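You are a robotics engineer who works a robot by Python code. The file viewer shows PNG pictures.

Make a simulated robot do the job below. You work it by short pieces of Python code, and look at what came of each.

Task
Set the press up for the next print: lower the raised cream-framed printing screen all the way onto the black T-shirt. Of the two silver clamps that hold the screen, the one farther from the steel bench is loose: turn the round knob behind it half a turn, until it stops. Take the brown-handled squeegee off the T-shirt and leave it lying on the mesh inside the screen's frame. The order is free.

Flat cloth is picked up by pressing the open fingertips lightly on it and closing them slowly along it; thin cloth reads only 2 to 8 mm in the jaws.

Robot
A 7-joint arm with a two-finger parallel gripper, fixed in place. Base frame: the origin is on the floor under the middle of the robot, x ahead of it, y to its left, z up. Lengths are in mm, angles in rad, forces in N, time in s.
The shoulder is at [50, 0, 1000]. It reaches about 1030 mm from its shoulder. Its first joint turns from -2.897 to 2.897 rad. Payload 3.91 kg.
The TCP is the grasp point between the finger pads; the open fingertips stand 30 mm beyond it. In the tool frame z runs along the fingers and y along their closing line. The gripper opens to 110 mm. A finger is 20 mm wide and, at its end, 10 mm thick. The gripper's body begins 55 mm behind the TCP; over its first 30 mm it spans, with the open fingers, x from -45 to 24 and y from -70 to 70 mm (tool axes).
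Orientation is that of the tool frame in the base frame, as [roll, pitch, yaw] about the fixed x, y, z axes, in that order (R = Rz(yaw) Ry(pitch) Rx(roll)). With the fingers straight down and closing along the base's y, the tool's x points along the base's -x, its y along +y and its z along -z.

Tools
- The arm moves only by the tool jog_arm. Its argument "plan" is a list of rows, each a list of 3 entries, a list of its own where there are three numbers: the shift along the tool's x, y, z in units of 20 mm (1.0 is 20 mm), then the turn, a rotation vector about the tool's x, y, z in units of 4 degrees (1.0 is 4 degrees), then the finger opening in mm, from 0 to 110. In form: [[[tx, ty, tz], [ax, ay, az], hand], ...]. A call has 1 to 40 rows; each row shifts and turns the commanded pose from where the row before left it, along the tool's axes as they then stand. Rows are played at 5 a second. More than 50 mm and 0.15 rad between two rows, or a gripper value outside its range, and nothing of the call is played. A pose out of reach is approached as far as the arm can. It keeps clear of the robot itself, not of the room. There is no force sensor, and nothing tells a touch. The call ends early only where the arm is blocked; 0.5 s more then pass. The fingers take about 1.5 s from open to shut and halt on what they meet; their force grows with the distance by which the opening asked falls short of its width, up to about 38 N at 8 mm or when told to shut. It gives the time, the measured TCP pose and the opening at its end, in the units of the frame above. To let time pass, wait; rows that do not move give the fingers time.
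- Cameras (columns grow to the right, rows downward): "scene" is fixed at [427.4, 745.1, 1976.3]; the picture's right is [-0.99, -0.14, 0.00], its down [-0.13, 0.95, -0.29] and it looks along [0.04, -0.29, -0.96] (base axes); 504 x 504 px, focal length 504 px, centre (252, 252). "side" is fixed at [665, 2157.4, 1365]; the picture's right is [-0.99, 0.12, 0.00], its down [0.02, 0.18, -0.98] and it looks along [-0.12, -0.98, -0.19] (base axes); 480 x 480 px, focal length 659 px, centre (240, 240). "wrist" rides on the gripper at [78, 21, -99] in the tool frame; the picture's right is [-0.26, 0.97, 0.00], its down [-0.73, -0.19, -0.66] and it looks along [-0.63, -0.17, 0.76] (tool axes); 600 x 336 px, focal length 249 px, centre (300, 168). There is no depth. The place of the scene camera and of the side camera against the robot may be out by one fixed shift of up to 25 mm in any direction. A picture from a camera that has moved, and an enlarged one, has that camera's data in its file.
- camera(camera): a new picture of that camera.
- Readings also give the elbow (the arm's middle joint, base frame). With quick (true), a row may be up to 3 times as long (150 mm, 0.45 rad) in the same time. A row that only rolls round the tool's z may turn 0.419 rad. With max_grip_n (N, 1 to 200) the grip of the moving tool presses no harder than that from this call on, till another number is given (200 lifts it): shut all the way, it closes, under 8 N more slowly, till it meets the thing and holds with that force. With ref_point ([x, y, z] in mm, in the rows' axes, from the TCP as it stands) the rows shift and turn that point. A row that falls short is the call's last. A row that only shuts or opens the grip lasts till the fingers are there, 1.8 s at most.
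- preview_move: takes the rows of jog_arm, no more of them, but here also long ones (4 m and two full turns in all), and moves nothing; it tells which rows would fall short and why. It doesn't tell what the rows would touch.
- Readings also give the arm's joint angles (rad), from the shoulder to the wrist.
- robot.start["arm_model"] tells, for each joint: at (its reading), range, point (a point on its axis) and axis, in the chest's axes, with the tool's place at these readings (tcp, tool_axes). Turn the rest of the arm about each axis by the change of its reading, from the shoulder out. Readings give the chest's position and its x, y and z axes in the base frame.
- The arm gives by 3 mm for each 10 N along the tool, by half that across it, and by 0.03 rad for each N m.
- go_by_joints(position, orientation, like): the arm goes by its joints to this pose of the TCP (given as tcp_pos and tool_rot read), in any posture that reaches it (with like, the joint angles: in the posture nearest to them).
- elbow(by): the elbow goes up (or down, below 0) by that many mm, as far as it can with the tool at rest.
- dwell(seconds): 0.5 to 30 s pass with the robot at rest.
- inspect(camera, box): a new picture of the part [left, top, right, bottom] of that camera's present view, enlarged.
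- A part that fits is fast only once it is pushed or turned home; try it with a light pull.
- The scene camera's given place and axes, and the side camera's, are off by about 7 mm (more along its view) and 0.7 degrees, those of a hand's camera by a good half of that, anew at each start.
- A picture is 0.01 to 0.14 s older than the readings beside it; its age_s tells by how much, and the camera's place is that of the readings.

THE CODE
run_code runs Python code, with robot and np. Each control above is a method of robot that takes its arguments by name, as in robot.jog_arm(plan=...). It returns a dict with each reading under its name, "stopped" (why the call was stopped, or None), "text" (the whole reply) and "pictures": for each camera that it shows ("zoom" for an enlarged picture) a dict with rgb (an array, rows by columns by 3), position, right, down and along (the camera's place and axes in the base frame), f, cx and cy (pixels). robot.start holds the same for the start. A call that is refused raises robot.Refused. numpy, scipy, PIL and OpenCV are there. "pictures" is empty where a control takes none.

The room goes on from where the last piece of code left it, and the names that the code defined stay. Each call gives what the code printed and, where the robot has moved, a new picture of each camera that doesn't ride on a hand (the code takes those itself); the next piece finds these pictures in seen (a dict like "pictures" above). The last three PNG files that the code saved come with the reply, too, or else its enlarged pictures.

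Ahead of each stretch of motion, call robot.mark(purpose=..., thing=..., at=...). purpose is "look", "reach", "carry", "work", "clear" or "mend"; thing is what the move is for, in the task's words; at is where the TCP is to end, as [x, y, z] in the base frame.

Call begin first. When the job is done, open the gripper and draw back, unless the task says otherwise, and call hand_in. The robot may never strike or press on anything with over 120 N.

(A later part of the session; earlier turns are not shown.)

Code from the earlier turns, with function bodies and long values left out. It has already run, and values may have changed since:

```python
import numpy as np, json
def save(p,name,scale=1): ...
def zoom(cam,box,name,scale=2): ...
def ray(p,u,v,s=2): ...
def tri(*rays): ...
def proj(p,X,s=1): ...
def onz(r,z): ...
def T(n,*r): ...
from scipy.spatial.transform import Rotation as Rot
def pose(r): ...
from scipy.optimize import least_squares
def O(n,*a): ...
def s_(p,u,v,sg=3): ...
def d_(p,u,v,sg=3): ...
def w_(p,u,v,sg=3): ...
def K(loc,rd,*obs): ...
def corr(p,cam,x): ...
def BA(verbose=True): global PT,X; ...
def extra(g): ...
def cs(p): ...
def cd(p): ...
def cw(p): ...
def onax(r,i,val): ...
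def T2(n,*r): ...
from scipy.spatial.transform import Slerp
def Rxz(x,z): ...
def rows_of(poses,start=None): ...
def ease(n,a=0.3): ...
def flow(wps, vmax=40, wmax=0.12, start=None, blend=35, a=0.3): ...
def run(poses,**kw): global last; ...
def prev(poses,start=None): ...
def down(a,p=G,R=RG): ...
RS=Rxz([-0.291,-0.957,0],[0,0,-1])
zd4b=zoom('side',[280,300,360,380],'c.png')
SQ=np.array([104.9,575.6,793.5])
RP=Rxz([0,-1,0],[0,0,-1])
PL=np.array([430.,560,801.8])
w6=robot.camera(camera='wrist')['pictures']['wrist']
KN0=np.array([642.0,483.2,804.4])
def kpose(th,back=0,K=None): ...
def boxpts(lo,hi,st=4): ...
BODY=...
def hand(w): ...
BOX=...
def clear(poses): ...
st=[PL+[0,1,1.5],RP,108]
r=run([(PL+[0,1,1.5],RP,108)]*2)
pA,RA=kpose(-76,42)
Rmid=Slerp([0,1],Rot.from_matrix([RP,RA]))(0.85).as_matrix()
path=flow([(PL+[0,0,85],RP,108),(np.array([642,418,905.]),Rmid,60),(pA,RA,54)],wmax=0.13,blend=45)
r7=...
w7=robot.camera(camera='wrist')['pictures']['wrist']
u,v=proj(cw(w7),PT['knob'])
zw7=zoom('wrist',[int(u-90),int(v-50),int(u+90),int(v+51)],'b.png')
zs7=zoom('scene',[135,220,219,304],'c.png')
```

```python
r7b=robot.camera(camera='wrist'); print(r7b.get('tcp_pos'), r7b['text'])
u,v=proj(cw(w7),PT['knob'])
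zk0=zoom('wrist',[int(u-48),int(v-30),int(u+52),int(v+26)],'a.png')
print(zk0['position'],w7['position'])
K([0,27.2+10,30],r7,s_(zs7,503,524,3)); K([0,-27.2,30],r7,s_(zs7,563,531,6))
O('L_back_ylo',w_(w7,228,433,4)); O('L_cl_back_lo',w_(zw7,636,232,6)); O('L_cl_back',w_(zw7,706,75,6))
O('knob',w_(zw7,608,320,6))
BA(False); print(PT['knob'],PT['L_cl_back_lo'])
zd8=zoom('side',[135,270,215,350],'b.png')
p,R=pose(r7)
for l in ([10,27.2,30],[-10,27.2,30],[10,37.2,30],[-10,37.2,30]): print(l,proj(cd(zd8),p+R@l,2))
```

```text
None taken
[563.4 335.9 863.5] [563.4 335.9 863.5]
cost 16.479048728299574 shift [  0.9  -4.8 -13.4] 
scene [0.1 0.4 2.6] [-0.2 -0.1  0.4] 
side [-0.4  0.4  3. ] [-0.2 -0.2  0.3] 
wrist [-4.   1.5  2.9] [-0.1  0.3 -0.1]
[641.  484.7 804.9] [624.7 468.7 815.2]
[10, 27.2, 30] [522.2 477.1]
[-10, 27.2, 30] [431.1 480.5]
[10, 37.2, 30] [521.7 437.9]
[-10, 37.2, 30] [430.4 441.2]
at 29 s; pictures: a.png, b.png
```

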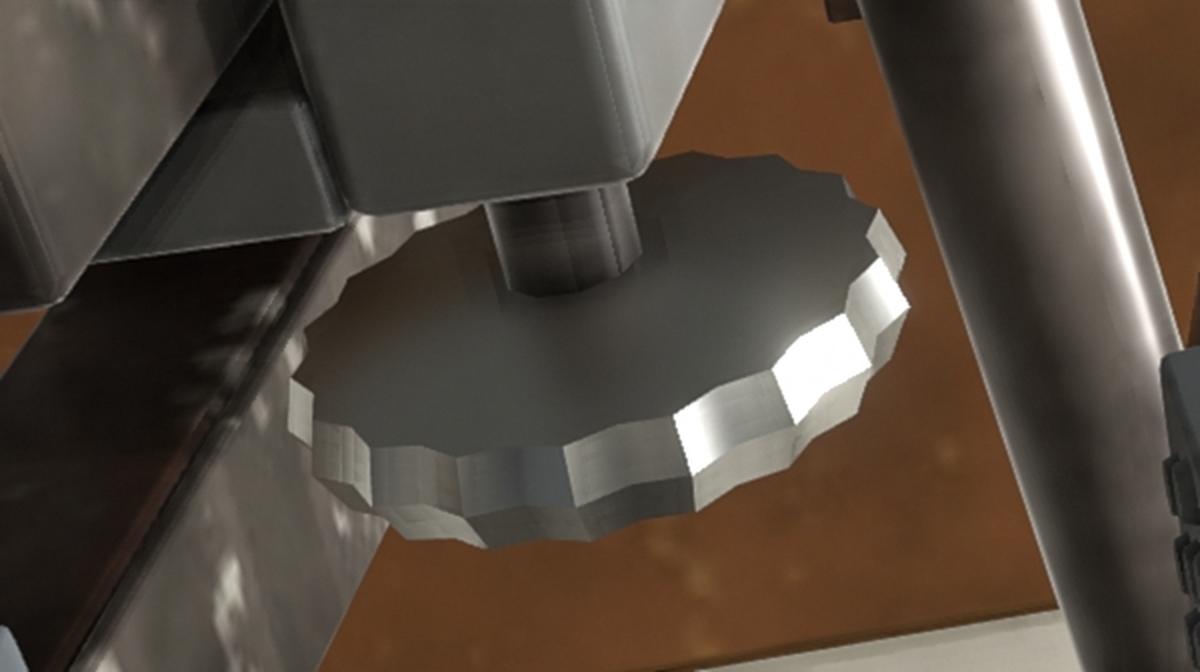

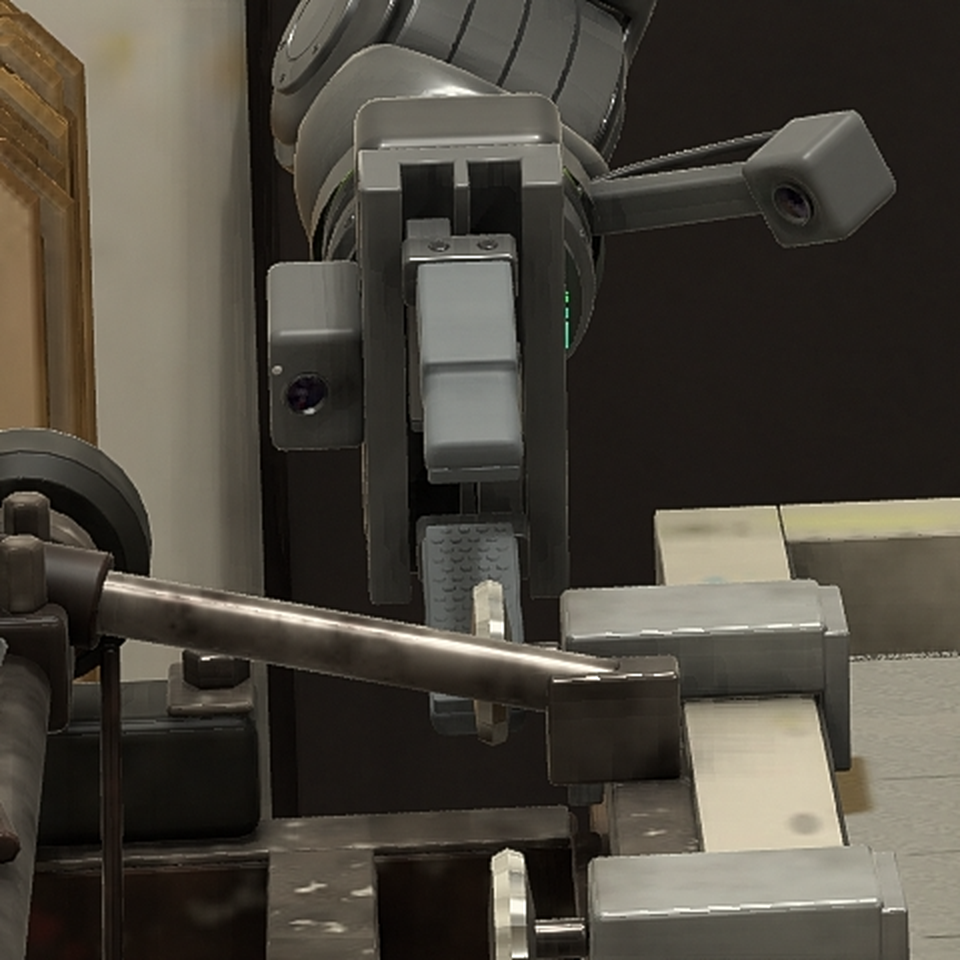

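```python
def lobes(pic,uvs,xp=639.0,c=None):
    Q=np.array([onax(ray(cw(pic),u,v),0,xp)[1:] for u,v in uvs])
    s=least_squares(lambda x:np.linalg.norm(Q-x[:2],axis=1)-x[2],[484,805,18.5]).x
    a=np.degrees(np.arctan2(Q[:,0]-s[0],Q[:,1]-s[1]))
    print('centre,r',s,'angles',a,'diff',np.diff(a)%360)
    return a
a0=lobes(zk0,[(291,379),(313,418),(371,449),(459,457),(564,447),(674,416),(772,370),(843,314),(880,259),(878,209),(841,175),(776,155),(693,152)])
K([0,27.2,30],r7,d_(zd8,476,482,3))
BA(False); print(PT['knob'])
```

```text
centre,r [486.5 804.4  17.3] angles [-160.3 -141.2 -119.9 -100.   -80.1  -60.2  -40.5  -20.3   -0.3   20.6   40.1   60.3   80. ] diff [19.1 21.3 19.9 19.9 19.9 19.8 20.2 19.9 20.9 19.5 20.2 19.7]
cost 16.843927830731463 shift [  0.9  -4.7 -13.3] 
scene [0.2 0.6 2.7] [-0.2 -0.1  0.4] 
side [-0.4  0.3  3.4] [-0.2 -0.2  0.3] 
wrist [-4.   1.5  2.9] [-0.1  0.3 -0.1]
[640.9 484.6 805. ]
at 29 s; pictures: none, as the robot has not moved
```

```python
KN0=np.array([642.0,484.3,804.7])
r8=run(flow([(*kpose(-77),50)],vmax=14)+[(*kpose(-77),0)],max_grip_n=30)
def kz(name):
    w=robot.camera(camera='wrist')['pictures']['wrist']
    u,v=proj(cw(w),PT['knob'])
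    return zoom('wrist',[int(u-55),int(v-33),int(u+59),int(v+31)],name)
zk1=kz('a.png')
zd9=zoom('side',[135,270,215,350],'b.png')
```

```text
t 31.3 tcp [642.4 466.6 810. ] err [0.4 0.8 1. ] rot err deg [ 0.2  0.1 -0.1] w 34.6 stopped None q [-0.068, 1.173, 0.55, 1.456, 1.426, 0.799, -0.984] elbow [445.4, 46.7, 1132.2]
at 31 s; pictures: scene, side, a.png, b.png
```

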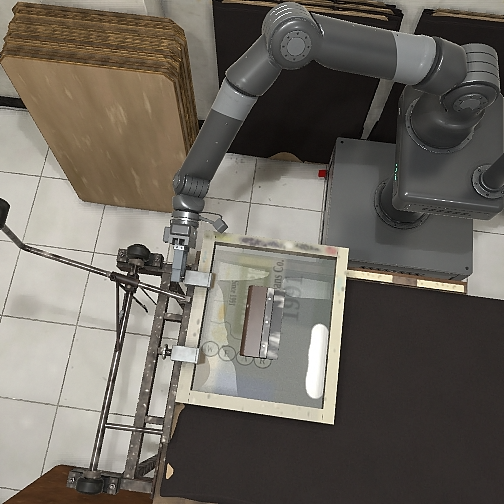

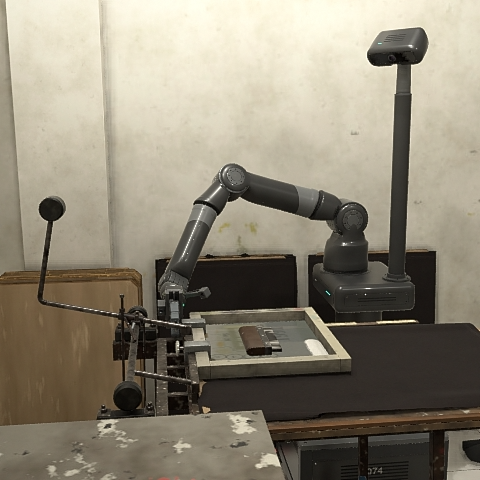

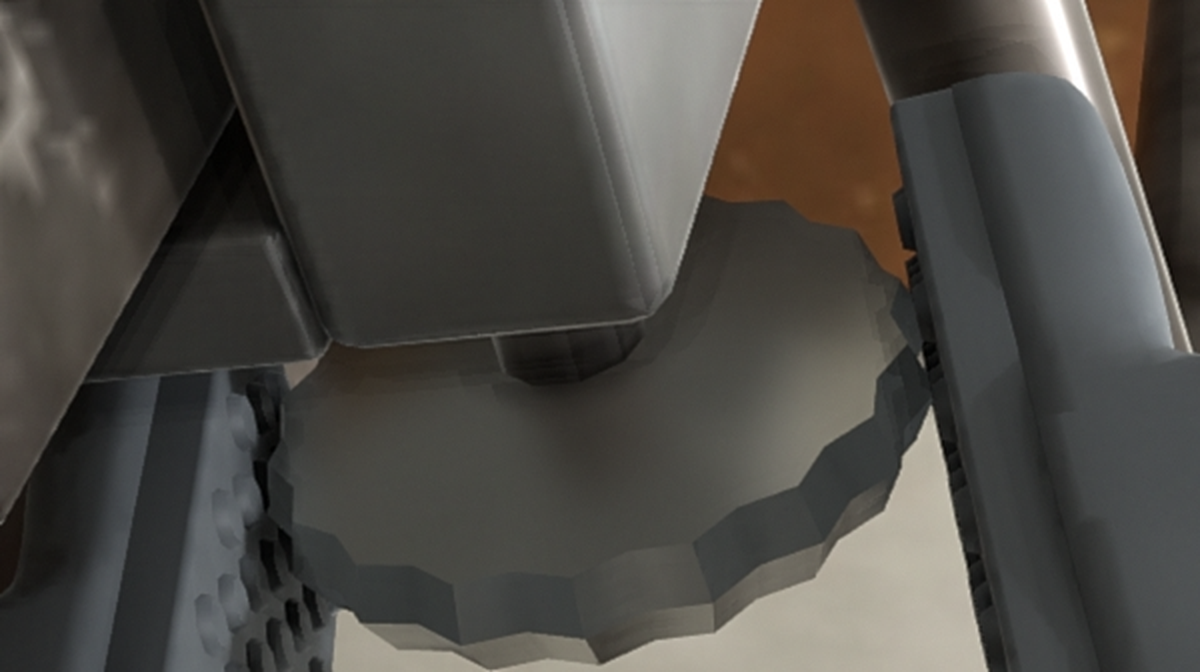

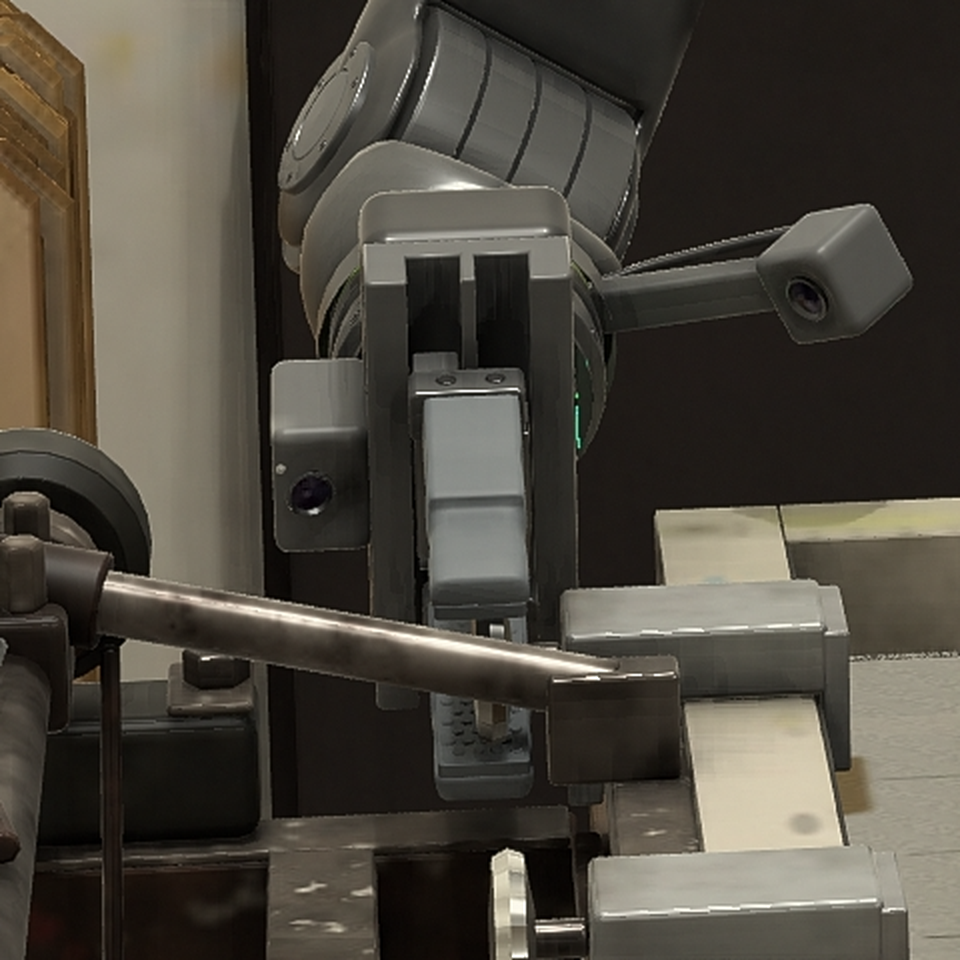

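```python
a1=lobes(zk1,[(293,523),(357,564),(453,585),(572,577),(694,543),(799,486),(873,416),(907,348),(856,231),(784,201)],xp=638)
KN0=np.array([642.0,484.6,805.2])
def stroke(a,b,w=0,n=12): return [(*kpose(a+(b-a)*t),w) for t in ease(n,0.25)]
robot.mark(purpose='work',thing='turn the round knob of the loose clamp',at=kpose(-10)[0].tolist())
r9=run(stroke(-77,-10))
zk2=kz('a.png')
zd10=zoom('side',[135,270,215,350],'b.png')
```

```text
centre,r [478.6 806.9  16.5] angles [-140.3 -120.5 -100.3  -79.9  -59.8  -40.   -20.1   -1.2   40.1   60.1] diff [19.8 20.2 20.3 20.1 19.8 19.9 18.9 41.3 20. ]
t 34.0 tcp [643.  480.9 823.4] err [ 1.  -0.4 -0.5] rot err deg [ 0.1 -0.1 -0.5] w 34.6 stopped None q [-0.805, 1.023, -0.319, 1.096, 0.496, 0.99, 0.394] elbow [321.0, 263.9, 1186.8]
at 34 s; pictures: scene, side, a.png, b.png
```

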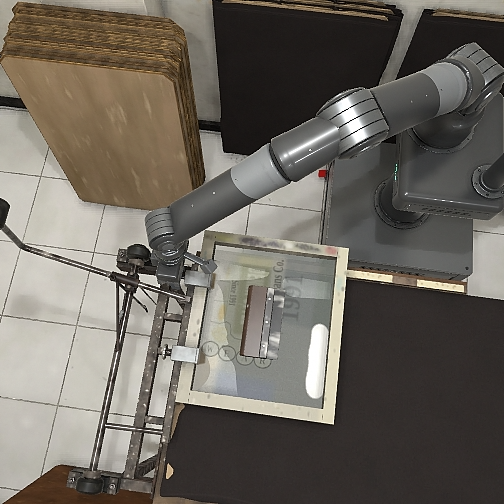

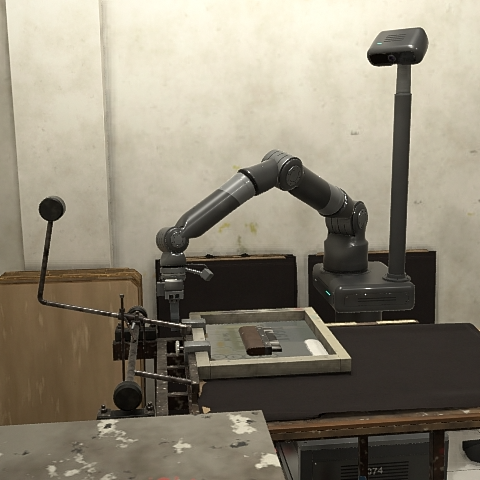

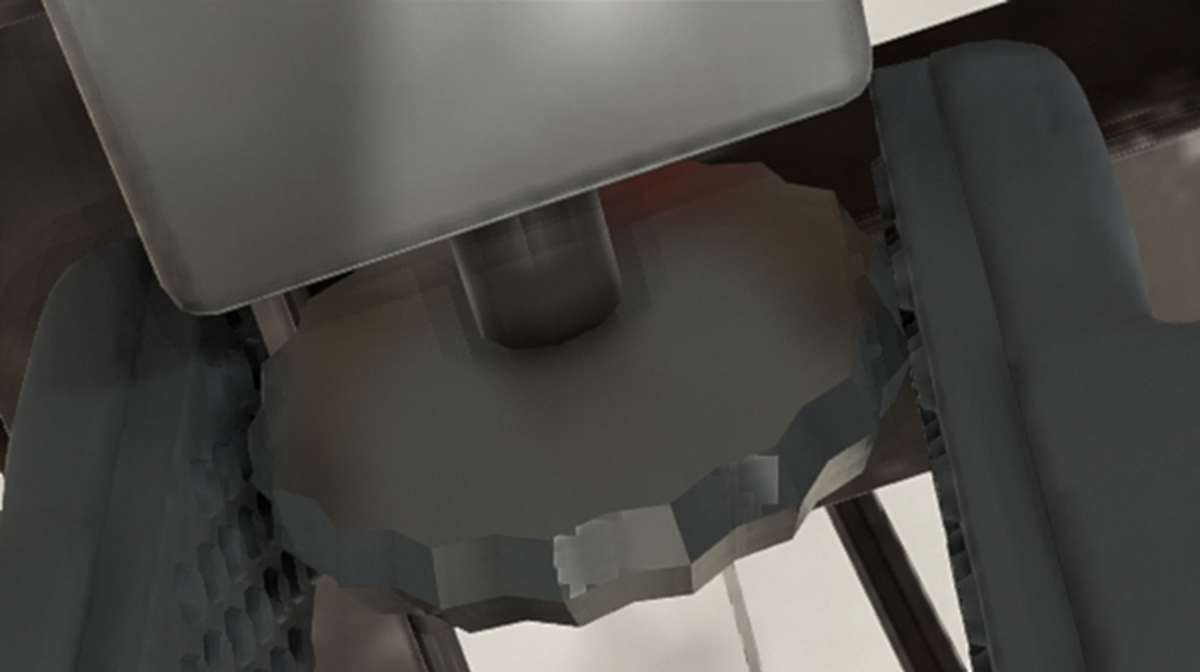

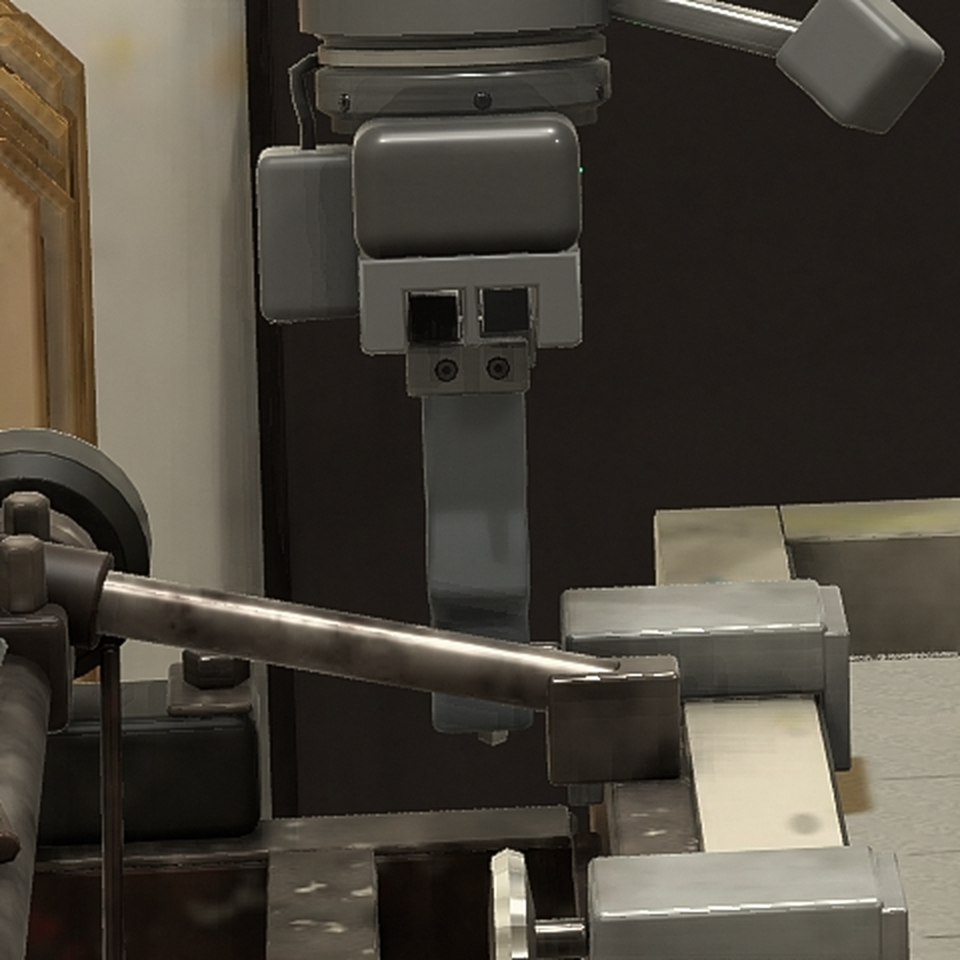

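```python
a2=lobes(zk2,[(275,487),(337,527),(432,547),(551,538),(670,504),(775,447),(850,378),(833,192),(761,163)],xp=639)
robot.mark(purpose='reach',thing='regrip the round knob for the next stroke',at=kpose(-77)[0].tolist())
r=run([(*kpose(-10),47)])
if r['width']>44:
    back=[(p,R,47+4*min(1,i/4)) for i,(p,R,w) in enumerate(stroke(-10,-77,n=12))]
    r10=run(back+[(*kpose(-77),0)])
    zk3=kz('a.png')
    if not r10['stopped'] and 32<r10['width']<38:
        robot.mark(purpose='work',thing='turn the round knob of the loose clamp',at=kpose(-10)[0].tolist())
        r11=run(stroke(-77,-10))
        zk4=kz('b.png')
```

```text
centre,r [483.5 805.7  16.9] angles [-73.1 -53.6 -33.4 -12.9   6.9  26.8  46.5 107.3 127.4] diff [19.5 20.2 20.5 19.8 19.9 19.7 60.8 20.1]
t 35.3 tcp [644.7 481.  823.8] err [ 2.7 -0.3 -0.1] rot err deg [ 0.  -0.2  0. ] w 46.6 stopped None q [-0.803, 1.028, -0.318, 1.086, 0.494, 0.997, 0.389] elbow [319.4, 261.6, 1182.8]
t 39.2 tcp [644.5 466.2 810. ] err [2.5 0.1 0.5] rot err deg [-0.1 -0.2 -0. ] w 34.8 stopped None q [-0.058, 1.178, 0.569, 1.454, 1.405, 0.782, -0.981] elbow [447.8, 44.4, 1131.1]
t 41.9 tcp [643.  480.9 823.7] err [ 1.  -0.4 -0.2] rot err deg [ 0.4 -0.3 -0.7] w 34.8 stopped None q [-0.801, 1.019, -0.311, 1.101, 0.49, 0.981, 0.396] elbow [318.5, 261.0, 1186.8]
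at 42 s; pictures: scene, side, a.png, b.png
```

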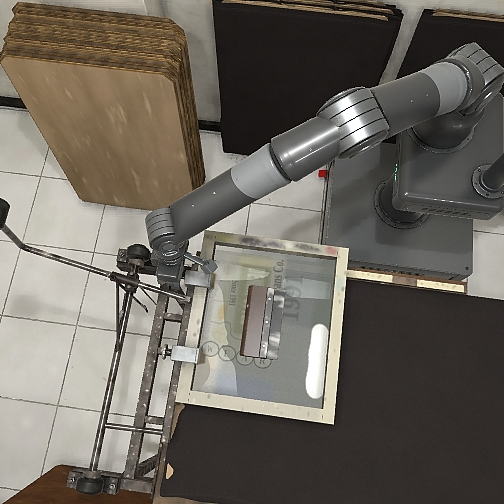

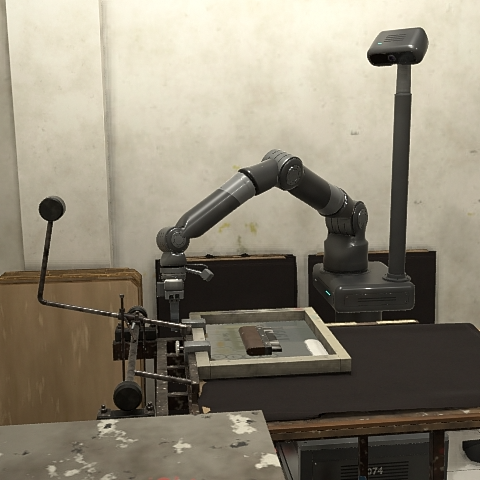

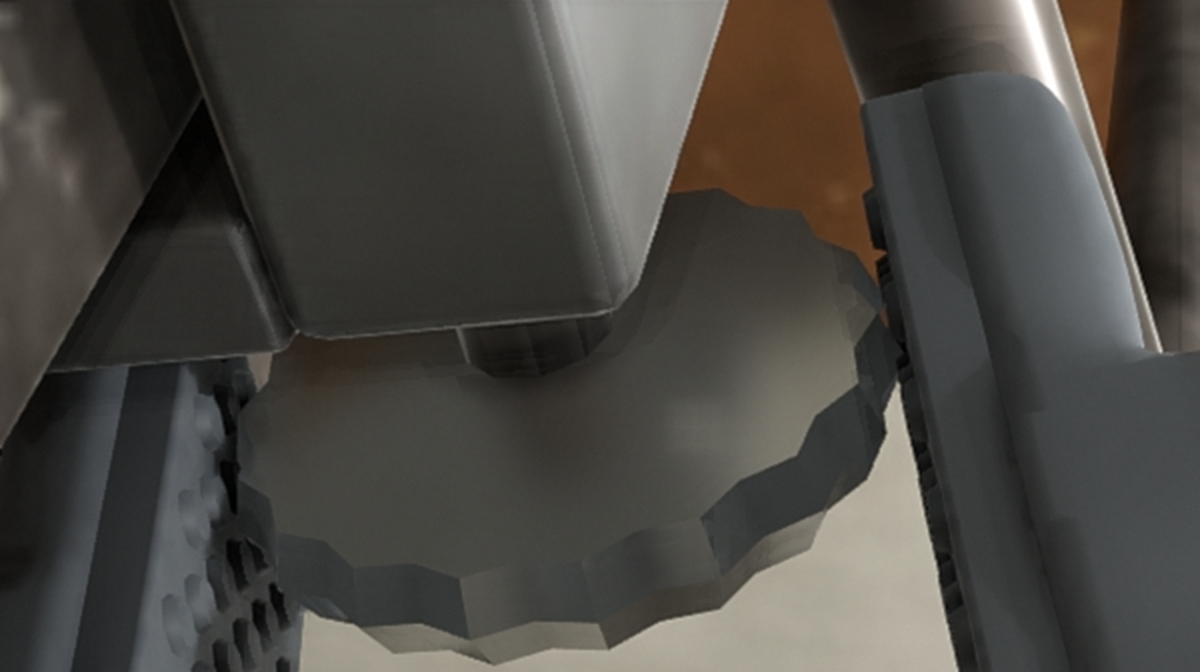

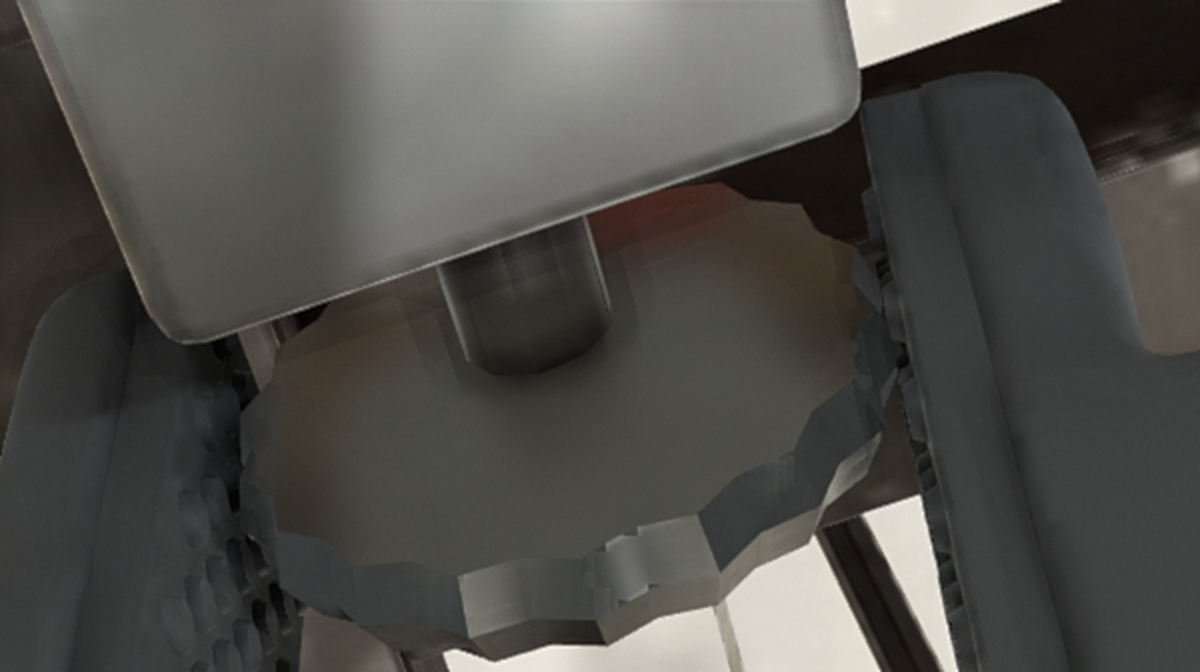

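```python
a3=lobes(zk3,[(273,531),(353,568),(460,577),(582,561),(700,516),(798,455),(858,385),(802,211),(721,188)],xp=639.5)
a4=lobes(zk4,[(274,531),(353,566),(459,575),(581,558),(697,513),(794,451),(855,380),(801,204),(721,182)],xp=639)
robot.mark(purpose='reach',thing='regrip the round knob for the last stroke',at=kpose(-75)[0].tolist())
r=run([(*kpose(-10),47)])
if r['width']>44:
    back=[(p,R,47+4*min(1,i/4)) for i,(p,R,w) in enumerate(stroke(-10,-75,n=12))]
    r12=run(back+[(*kpose(-75),0)])
    zk5=kz('a.png')
    if not r12['stopped'] and 32<r12['width']<38:
        robot.mark(purpose='work',thing='turn the round knob until it stops',at=kpose(-19)[0].tolist())
        r13=run([(*kpose(t),0) for t in (-73,-68,-61,-54,-47,-41,-36,-32,-28.5,-25.5,-23,-21,-19)])
        zk6=kz('b.png')
```

```text
centre,r [481.1 804.3  17. ] angles [-133.4 -112.5  -92.5  -72.4  -52.4  -32.6  -13.2   47.    67.1] diff [20.9 20.  20.1 20.1 19.8 19.3 60.3 20.1]
centre,r [482.6 808.1  16.8] angles [-67.1 -46.5 -26.3  -6.   13.8  33.4  52.8 113.5 133.4] diff [20.6 20.1 20.3 19.8 19.7 19.4 60.7 19.9]
t 42.6 tcp [642.9 482.7 825.5] err [0.9 1.4 1.6] rot err deg [ 0.3 -0.3 -0.2] w 46.4 stopped None q [-0.801, 1.021, -0.311, 1.096, 0.489, 0.986, 0.393] elbow [320.8, 262.4, 1187.5]
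t 46.7 tcp [642.9 466.6 810.6] err [0.9 0.4 0.5] rot err deg [ 0.  -0.1  0.1] w 34.1 stopped None q [-0.054, 1.169, 0.578, 1.457, 1.37, 0.749, -0.948] elbow [446.8, 43.4, 1133.0]
t 49.6 tcp [642.4 478.6 823.1] err [ 0.4  0.2 -0.1] rot err deg [ 1.1 -0.  -0.2] w 34.9 stopped None q [-0.707, 0.965, -0.19, 1.213, 0.599, 0.852, 0.243] elbow [333.5, 233.3, 1207.3]
at 50 s; pictures: scene, side, a.png, b.png
```

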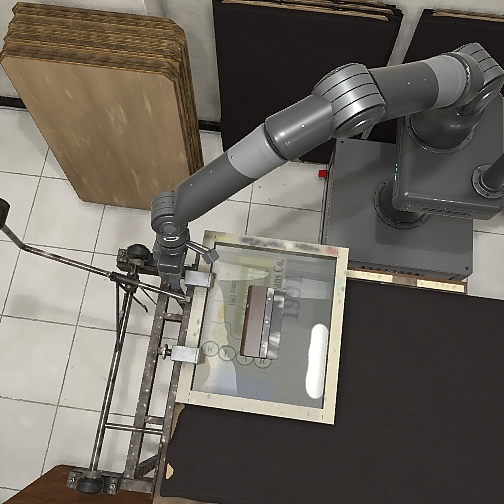

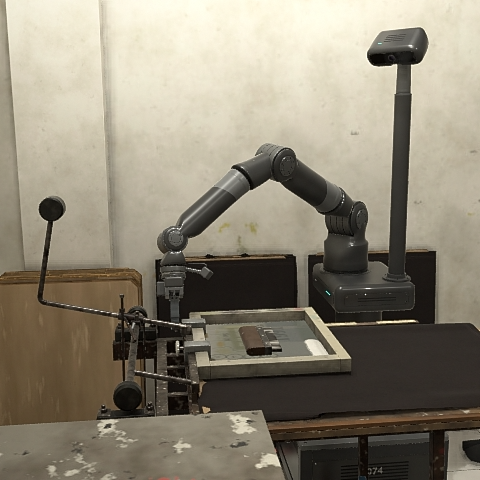

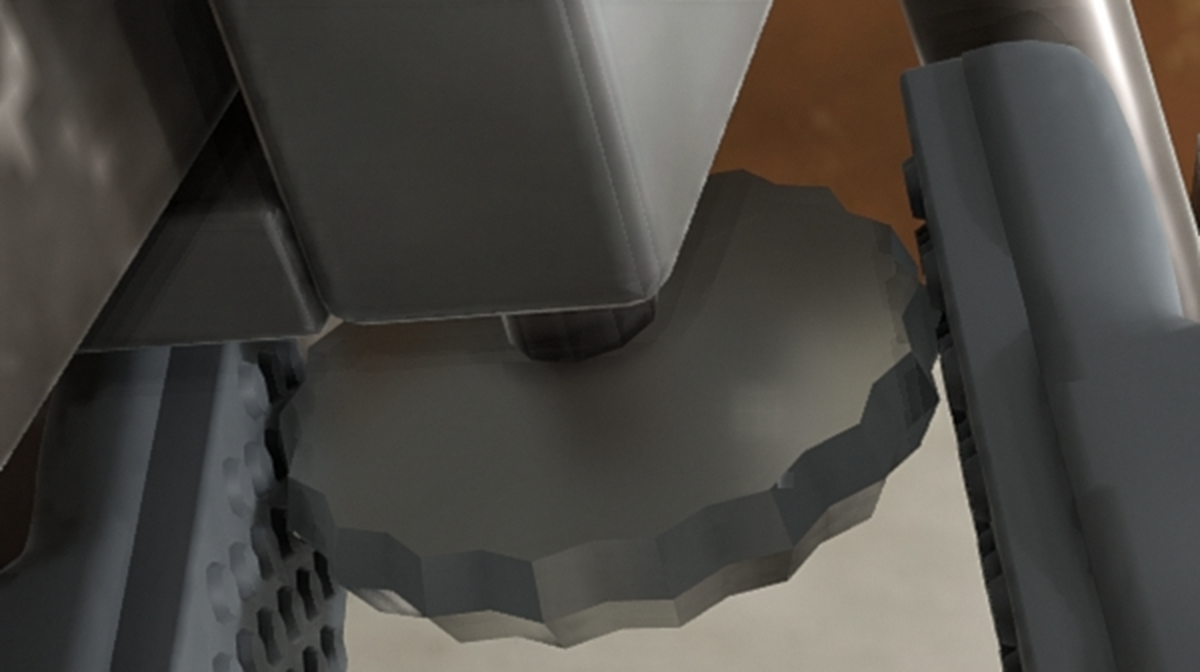

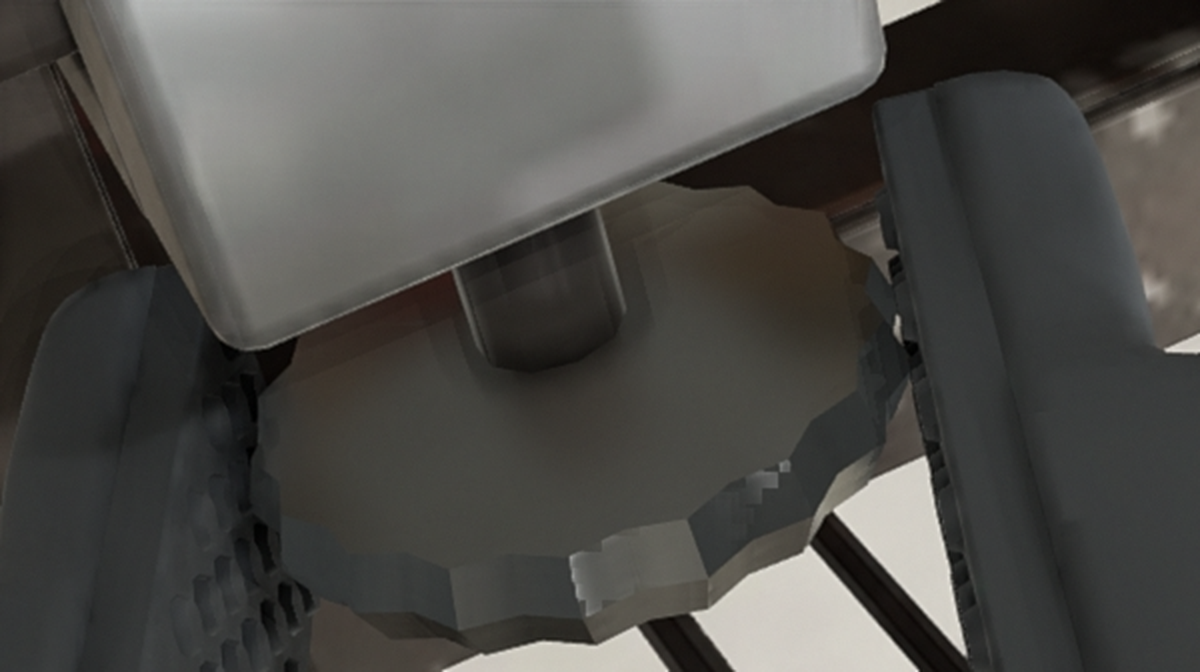

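```python
a5=lobes(zk5,[(288,476),(334,527),(421,558),(531,562),(655,539),(772,489),(861,423),(912,351),(827,187),(745,170)],xp=639.5)
a6=lobes(zk6,[(282,513),(346,554),(449,569),(569,556),(688,519),(789,459),(860,390),(827,213),(748,186)],xp=639)
print(np.mean((a5+10)%20-10),np.mean((a6+10)%20-10))
```

```text
centre,r [482.4 806.5  17. ] angles [-146.7 -126.7 -106.2  -86.4  -66.2  -45.8  -25.9   -6.2   54.4   73.6] diff [19.9 20.6 19.8 20.2 20.3 19.9 19.8 60.6 19.2]
centre,r [482.7 807.5  16.9] angles [-80.6 -60.7 -40.2 -19.9   0.   20.1  39.9  99.9 120.8] diff [19.9 20.5 20.3 19.9 20.1 19.8 60.  20.9]
-6.211837969564546 -0.07532731211471876
at 50 s; pictures: none, as the robot has not moved
```

```python
pE,RE=kpose(-19,150)
robot.mark(purpose='clear',thing='round knob',at=pE.tolist())
r=run([(*kpose(-19),48)])
if r['width']>44:
    out=flow([(*kpose(-19,45),50),(pE,RE,90)],vmax=35)
    clear(out)
    r14=run(out)
w=robot.camera(camera='wrist')['pictures']['wrist']
u,v=proj(cw(w),PT['knob']); print(u,v)
zk7=zoom('wrist',[int(u-50),int(max(0,v-28)),int(u+50),int(max(0,v-28))+56],'a.png')
zf1=zoom('side',[170,270,360,420],'b.png')
zf2=zoom('scene',[140,215,360,435],'c.png')
```

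```text
t 50.4 tcp [643.2 478.4 824.8] err [ 1.2 -0.   1.6] rot err deg [-0.  -0.2 -0.2] w 47.9 stopped None q [-0.717, 0.967, -0.202, 1.204, 0.586, 0.86, 0.26] elbow [333.4, 238.0, 1206.0]
[((6.0, 0), ('f+', 'rod')), ((7.9, 0), ('f+', 'blk')), ((9.2, 0), ('f-', 'clamp')), ((9.6, 0), ('f+', 'clamp')), ((15.5, 0), ('f-', 'bar'))]
t 51.9 tcp [641.6 428.9 969. ] err [-0.4 -0.7  4. ] rot err deg [ 0.1 -0.3 -0.2] w 90.5 stopped None q [-0.698, 0.744, -0.257, 1.253, 0.536, 1.044, 0.279] elbow [297.4, 190.0, 1280.4]
301.52479875858705 50.72539198091215
at 52 s; pictures: scene, side, a.png, b.png, c.png
```

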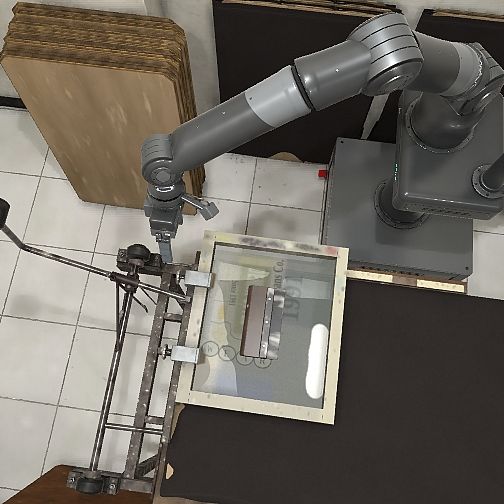

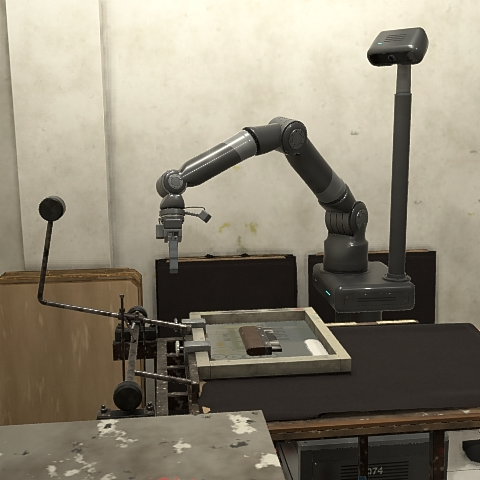

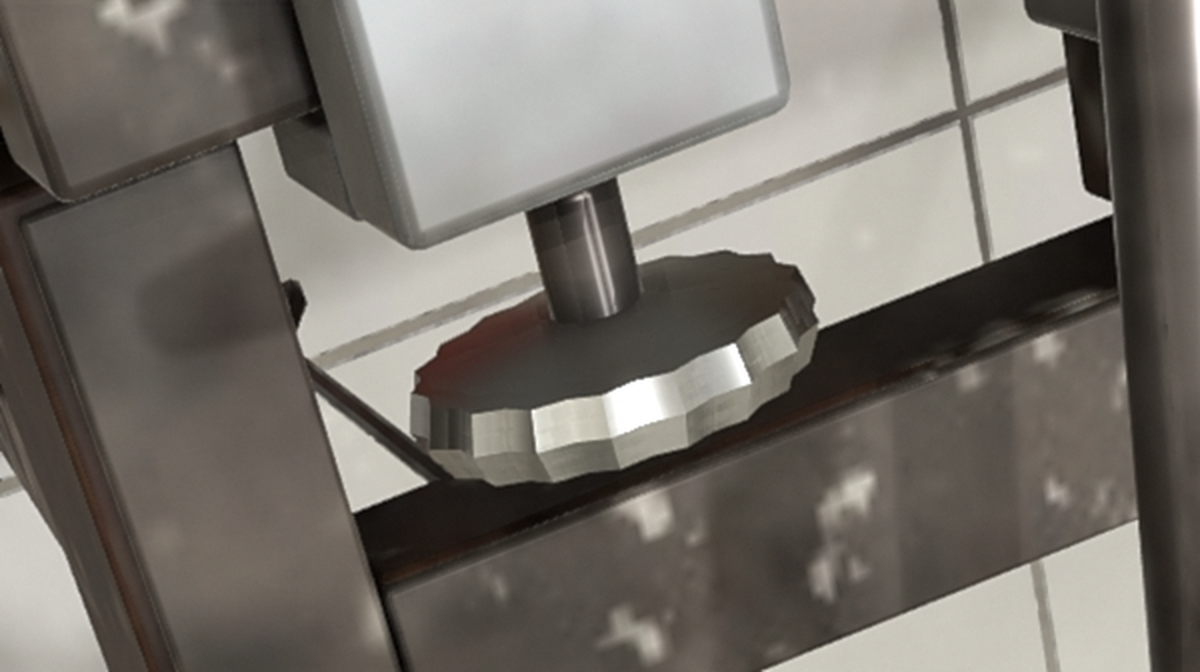

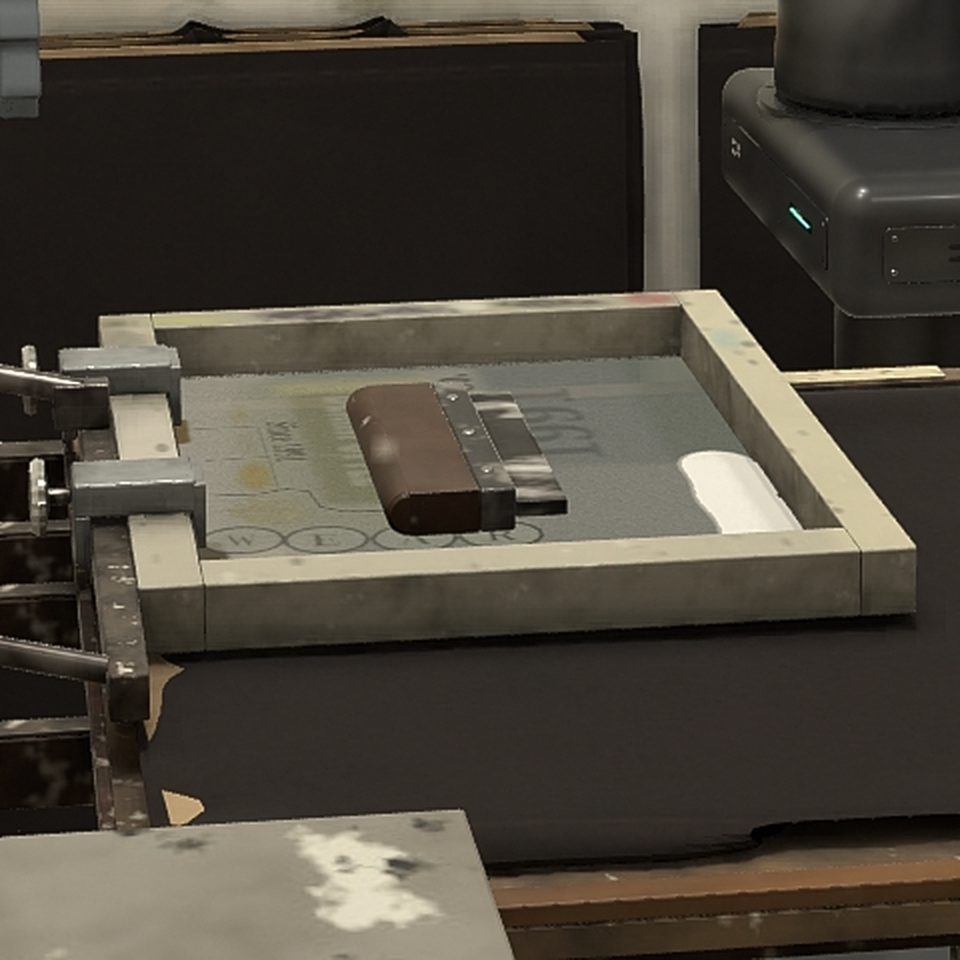

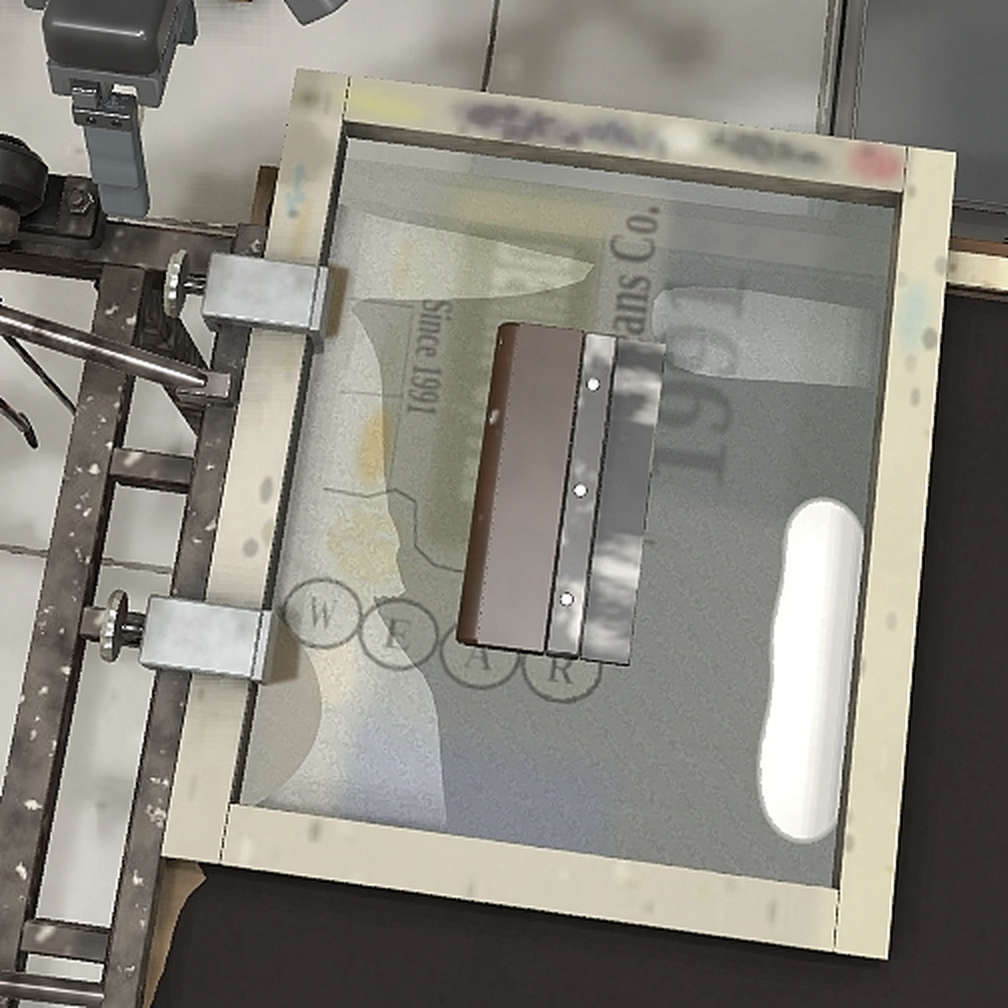

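```python
a7=lobes(zk7,[(430,408),(471,414),(531,409),(602,395),(675,372),(736,343),(779,313),(797,266),(771,254),(726,251)],xp=639)
print(np.mean((a7+10)%20-10))
zf3=zoom('side',[280,300,360,380],'a.png')
T2('front_yhi',ray(cs(zf2),888,959),ray(cd(zf1),916,546)); print(PT['L_front_yhi'])
a=zf3['rgb'].astype(np.float32).mean(2)[300:470,250:470];b=zd4b['rgb'].astype(np.float32).mean(2)[300:470,250:470]
import cv2; print(cv2.phaseCorrelate(b,a))
```

```text
centre,r [484.1 807.7  16.7] angles [-82.  -62.1 -41.7 -20.7   0.   20.2  40.5  80.2 100.  120.3] diff [19.9 20.4 21.  20.7 20.2 20.3 39.7 19.8 20.3]
-0.5409768453271753
front_yhi [249.1 763.5 799.9] [0.0, 0.0]
[248.6 762.7 799.1]
((0.4925604517756028, -0.01453423967544154), 0.9959179848564995)
at 52 s; pictures: a.png
```

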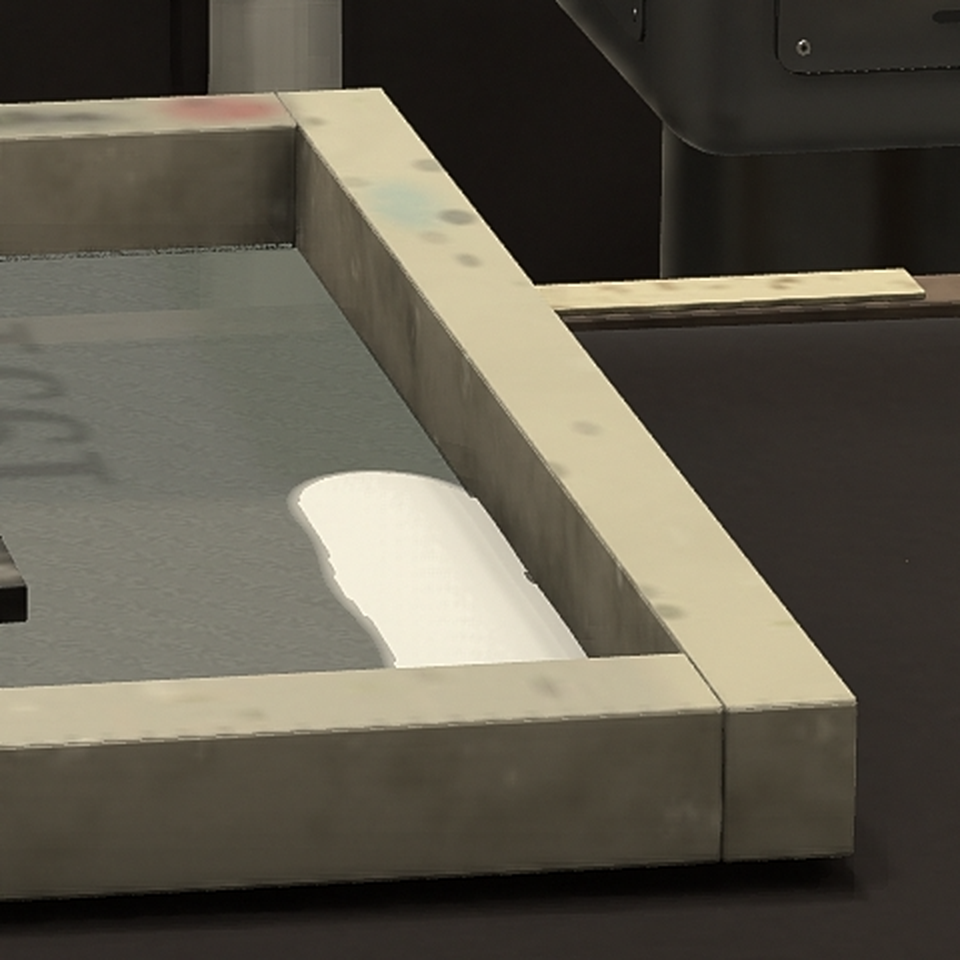

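Request:
hand_in()

```text
Handed in.
```

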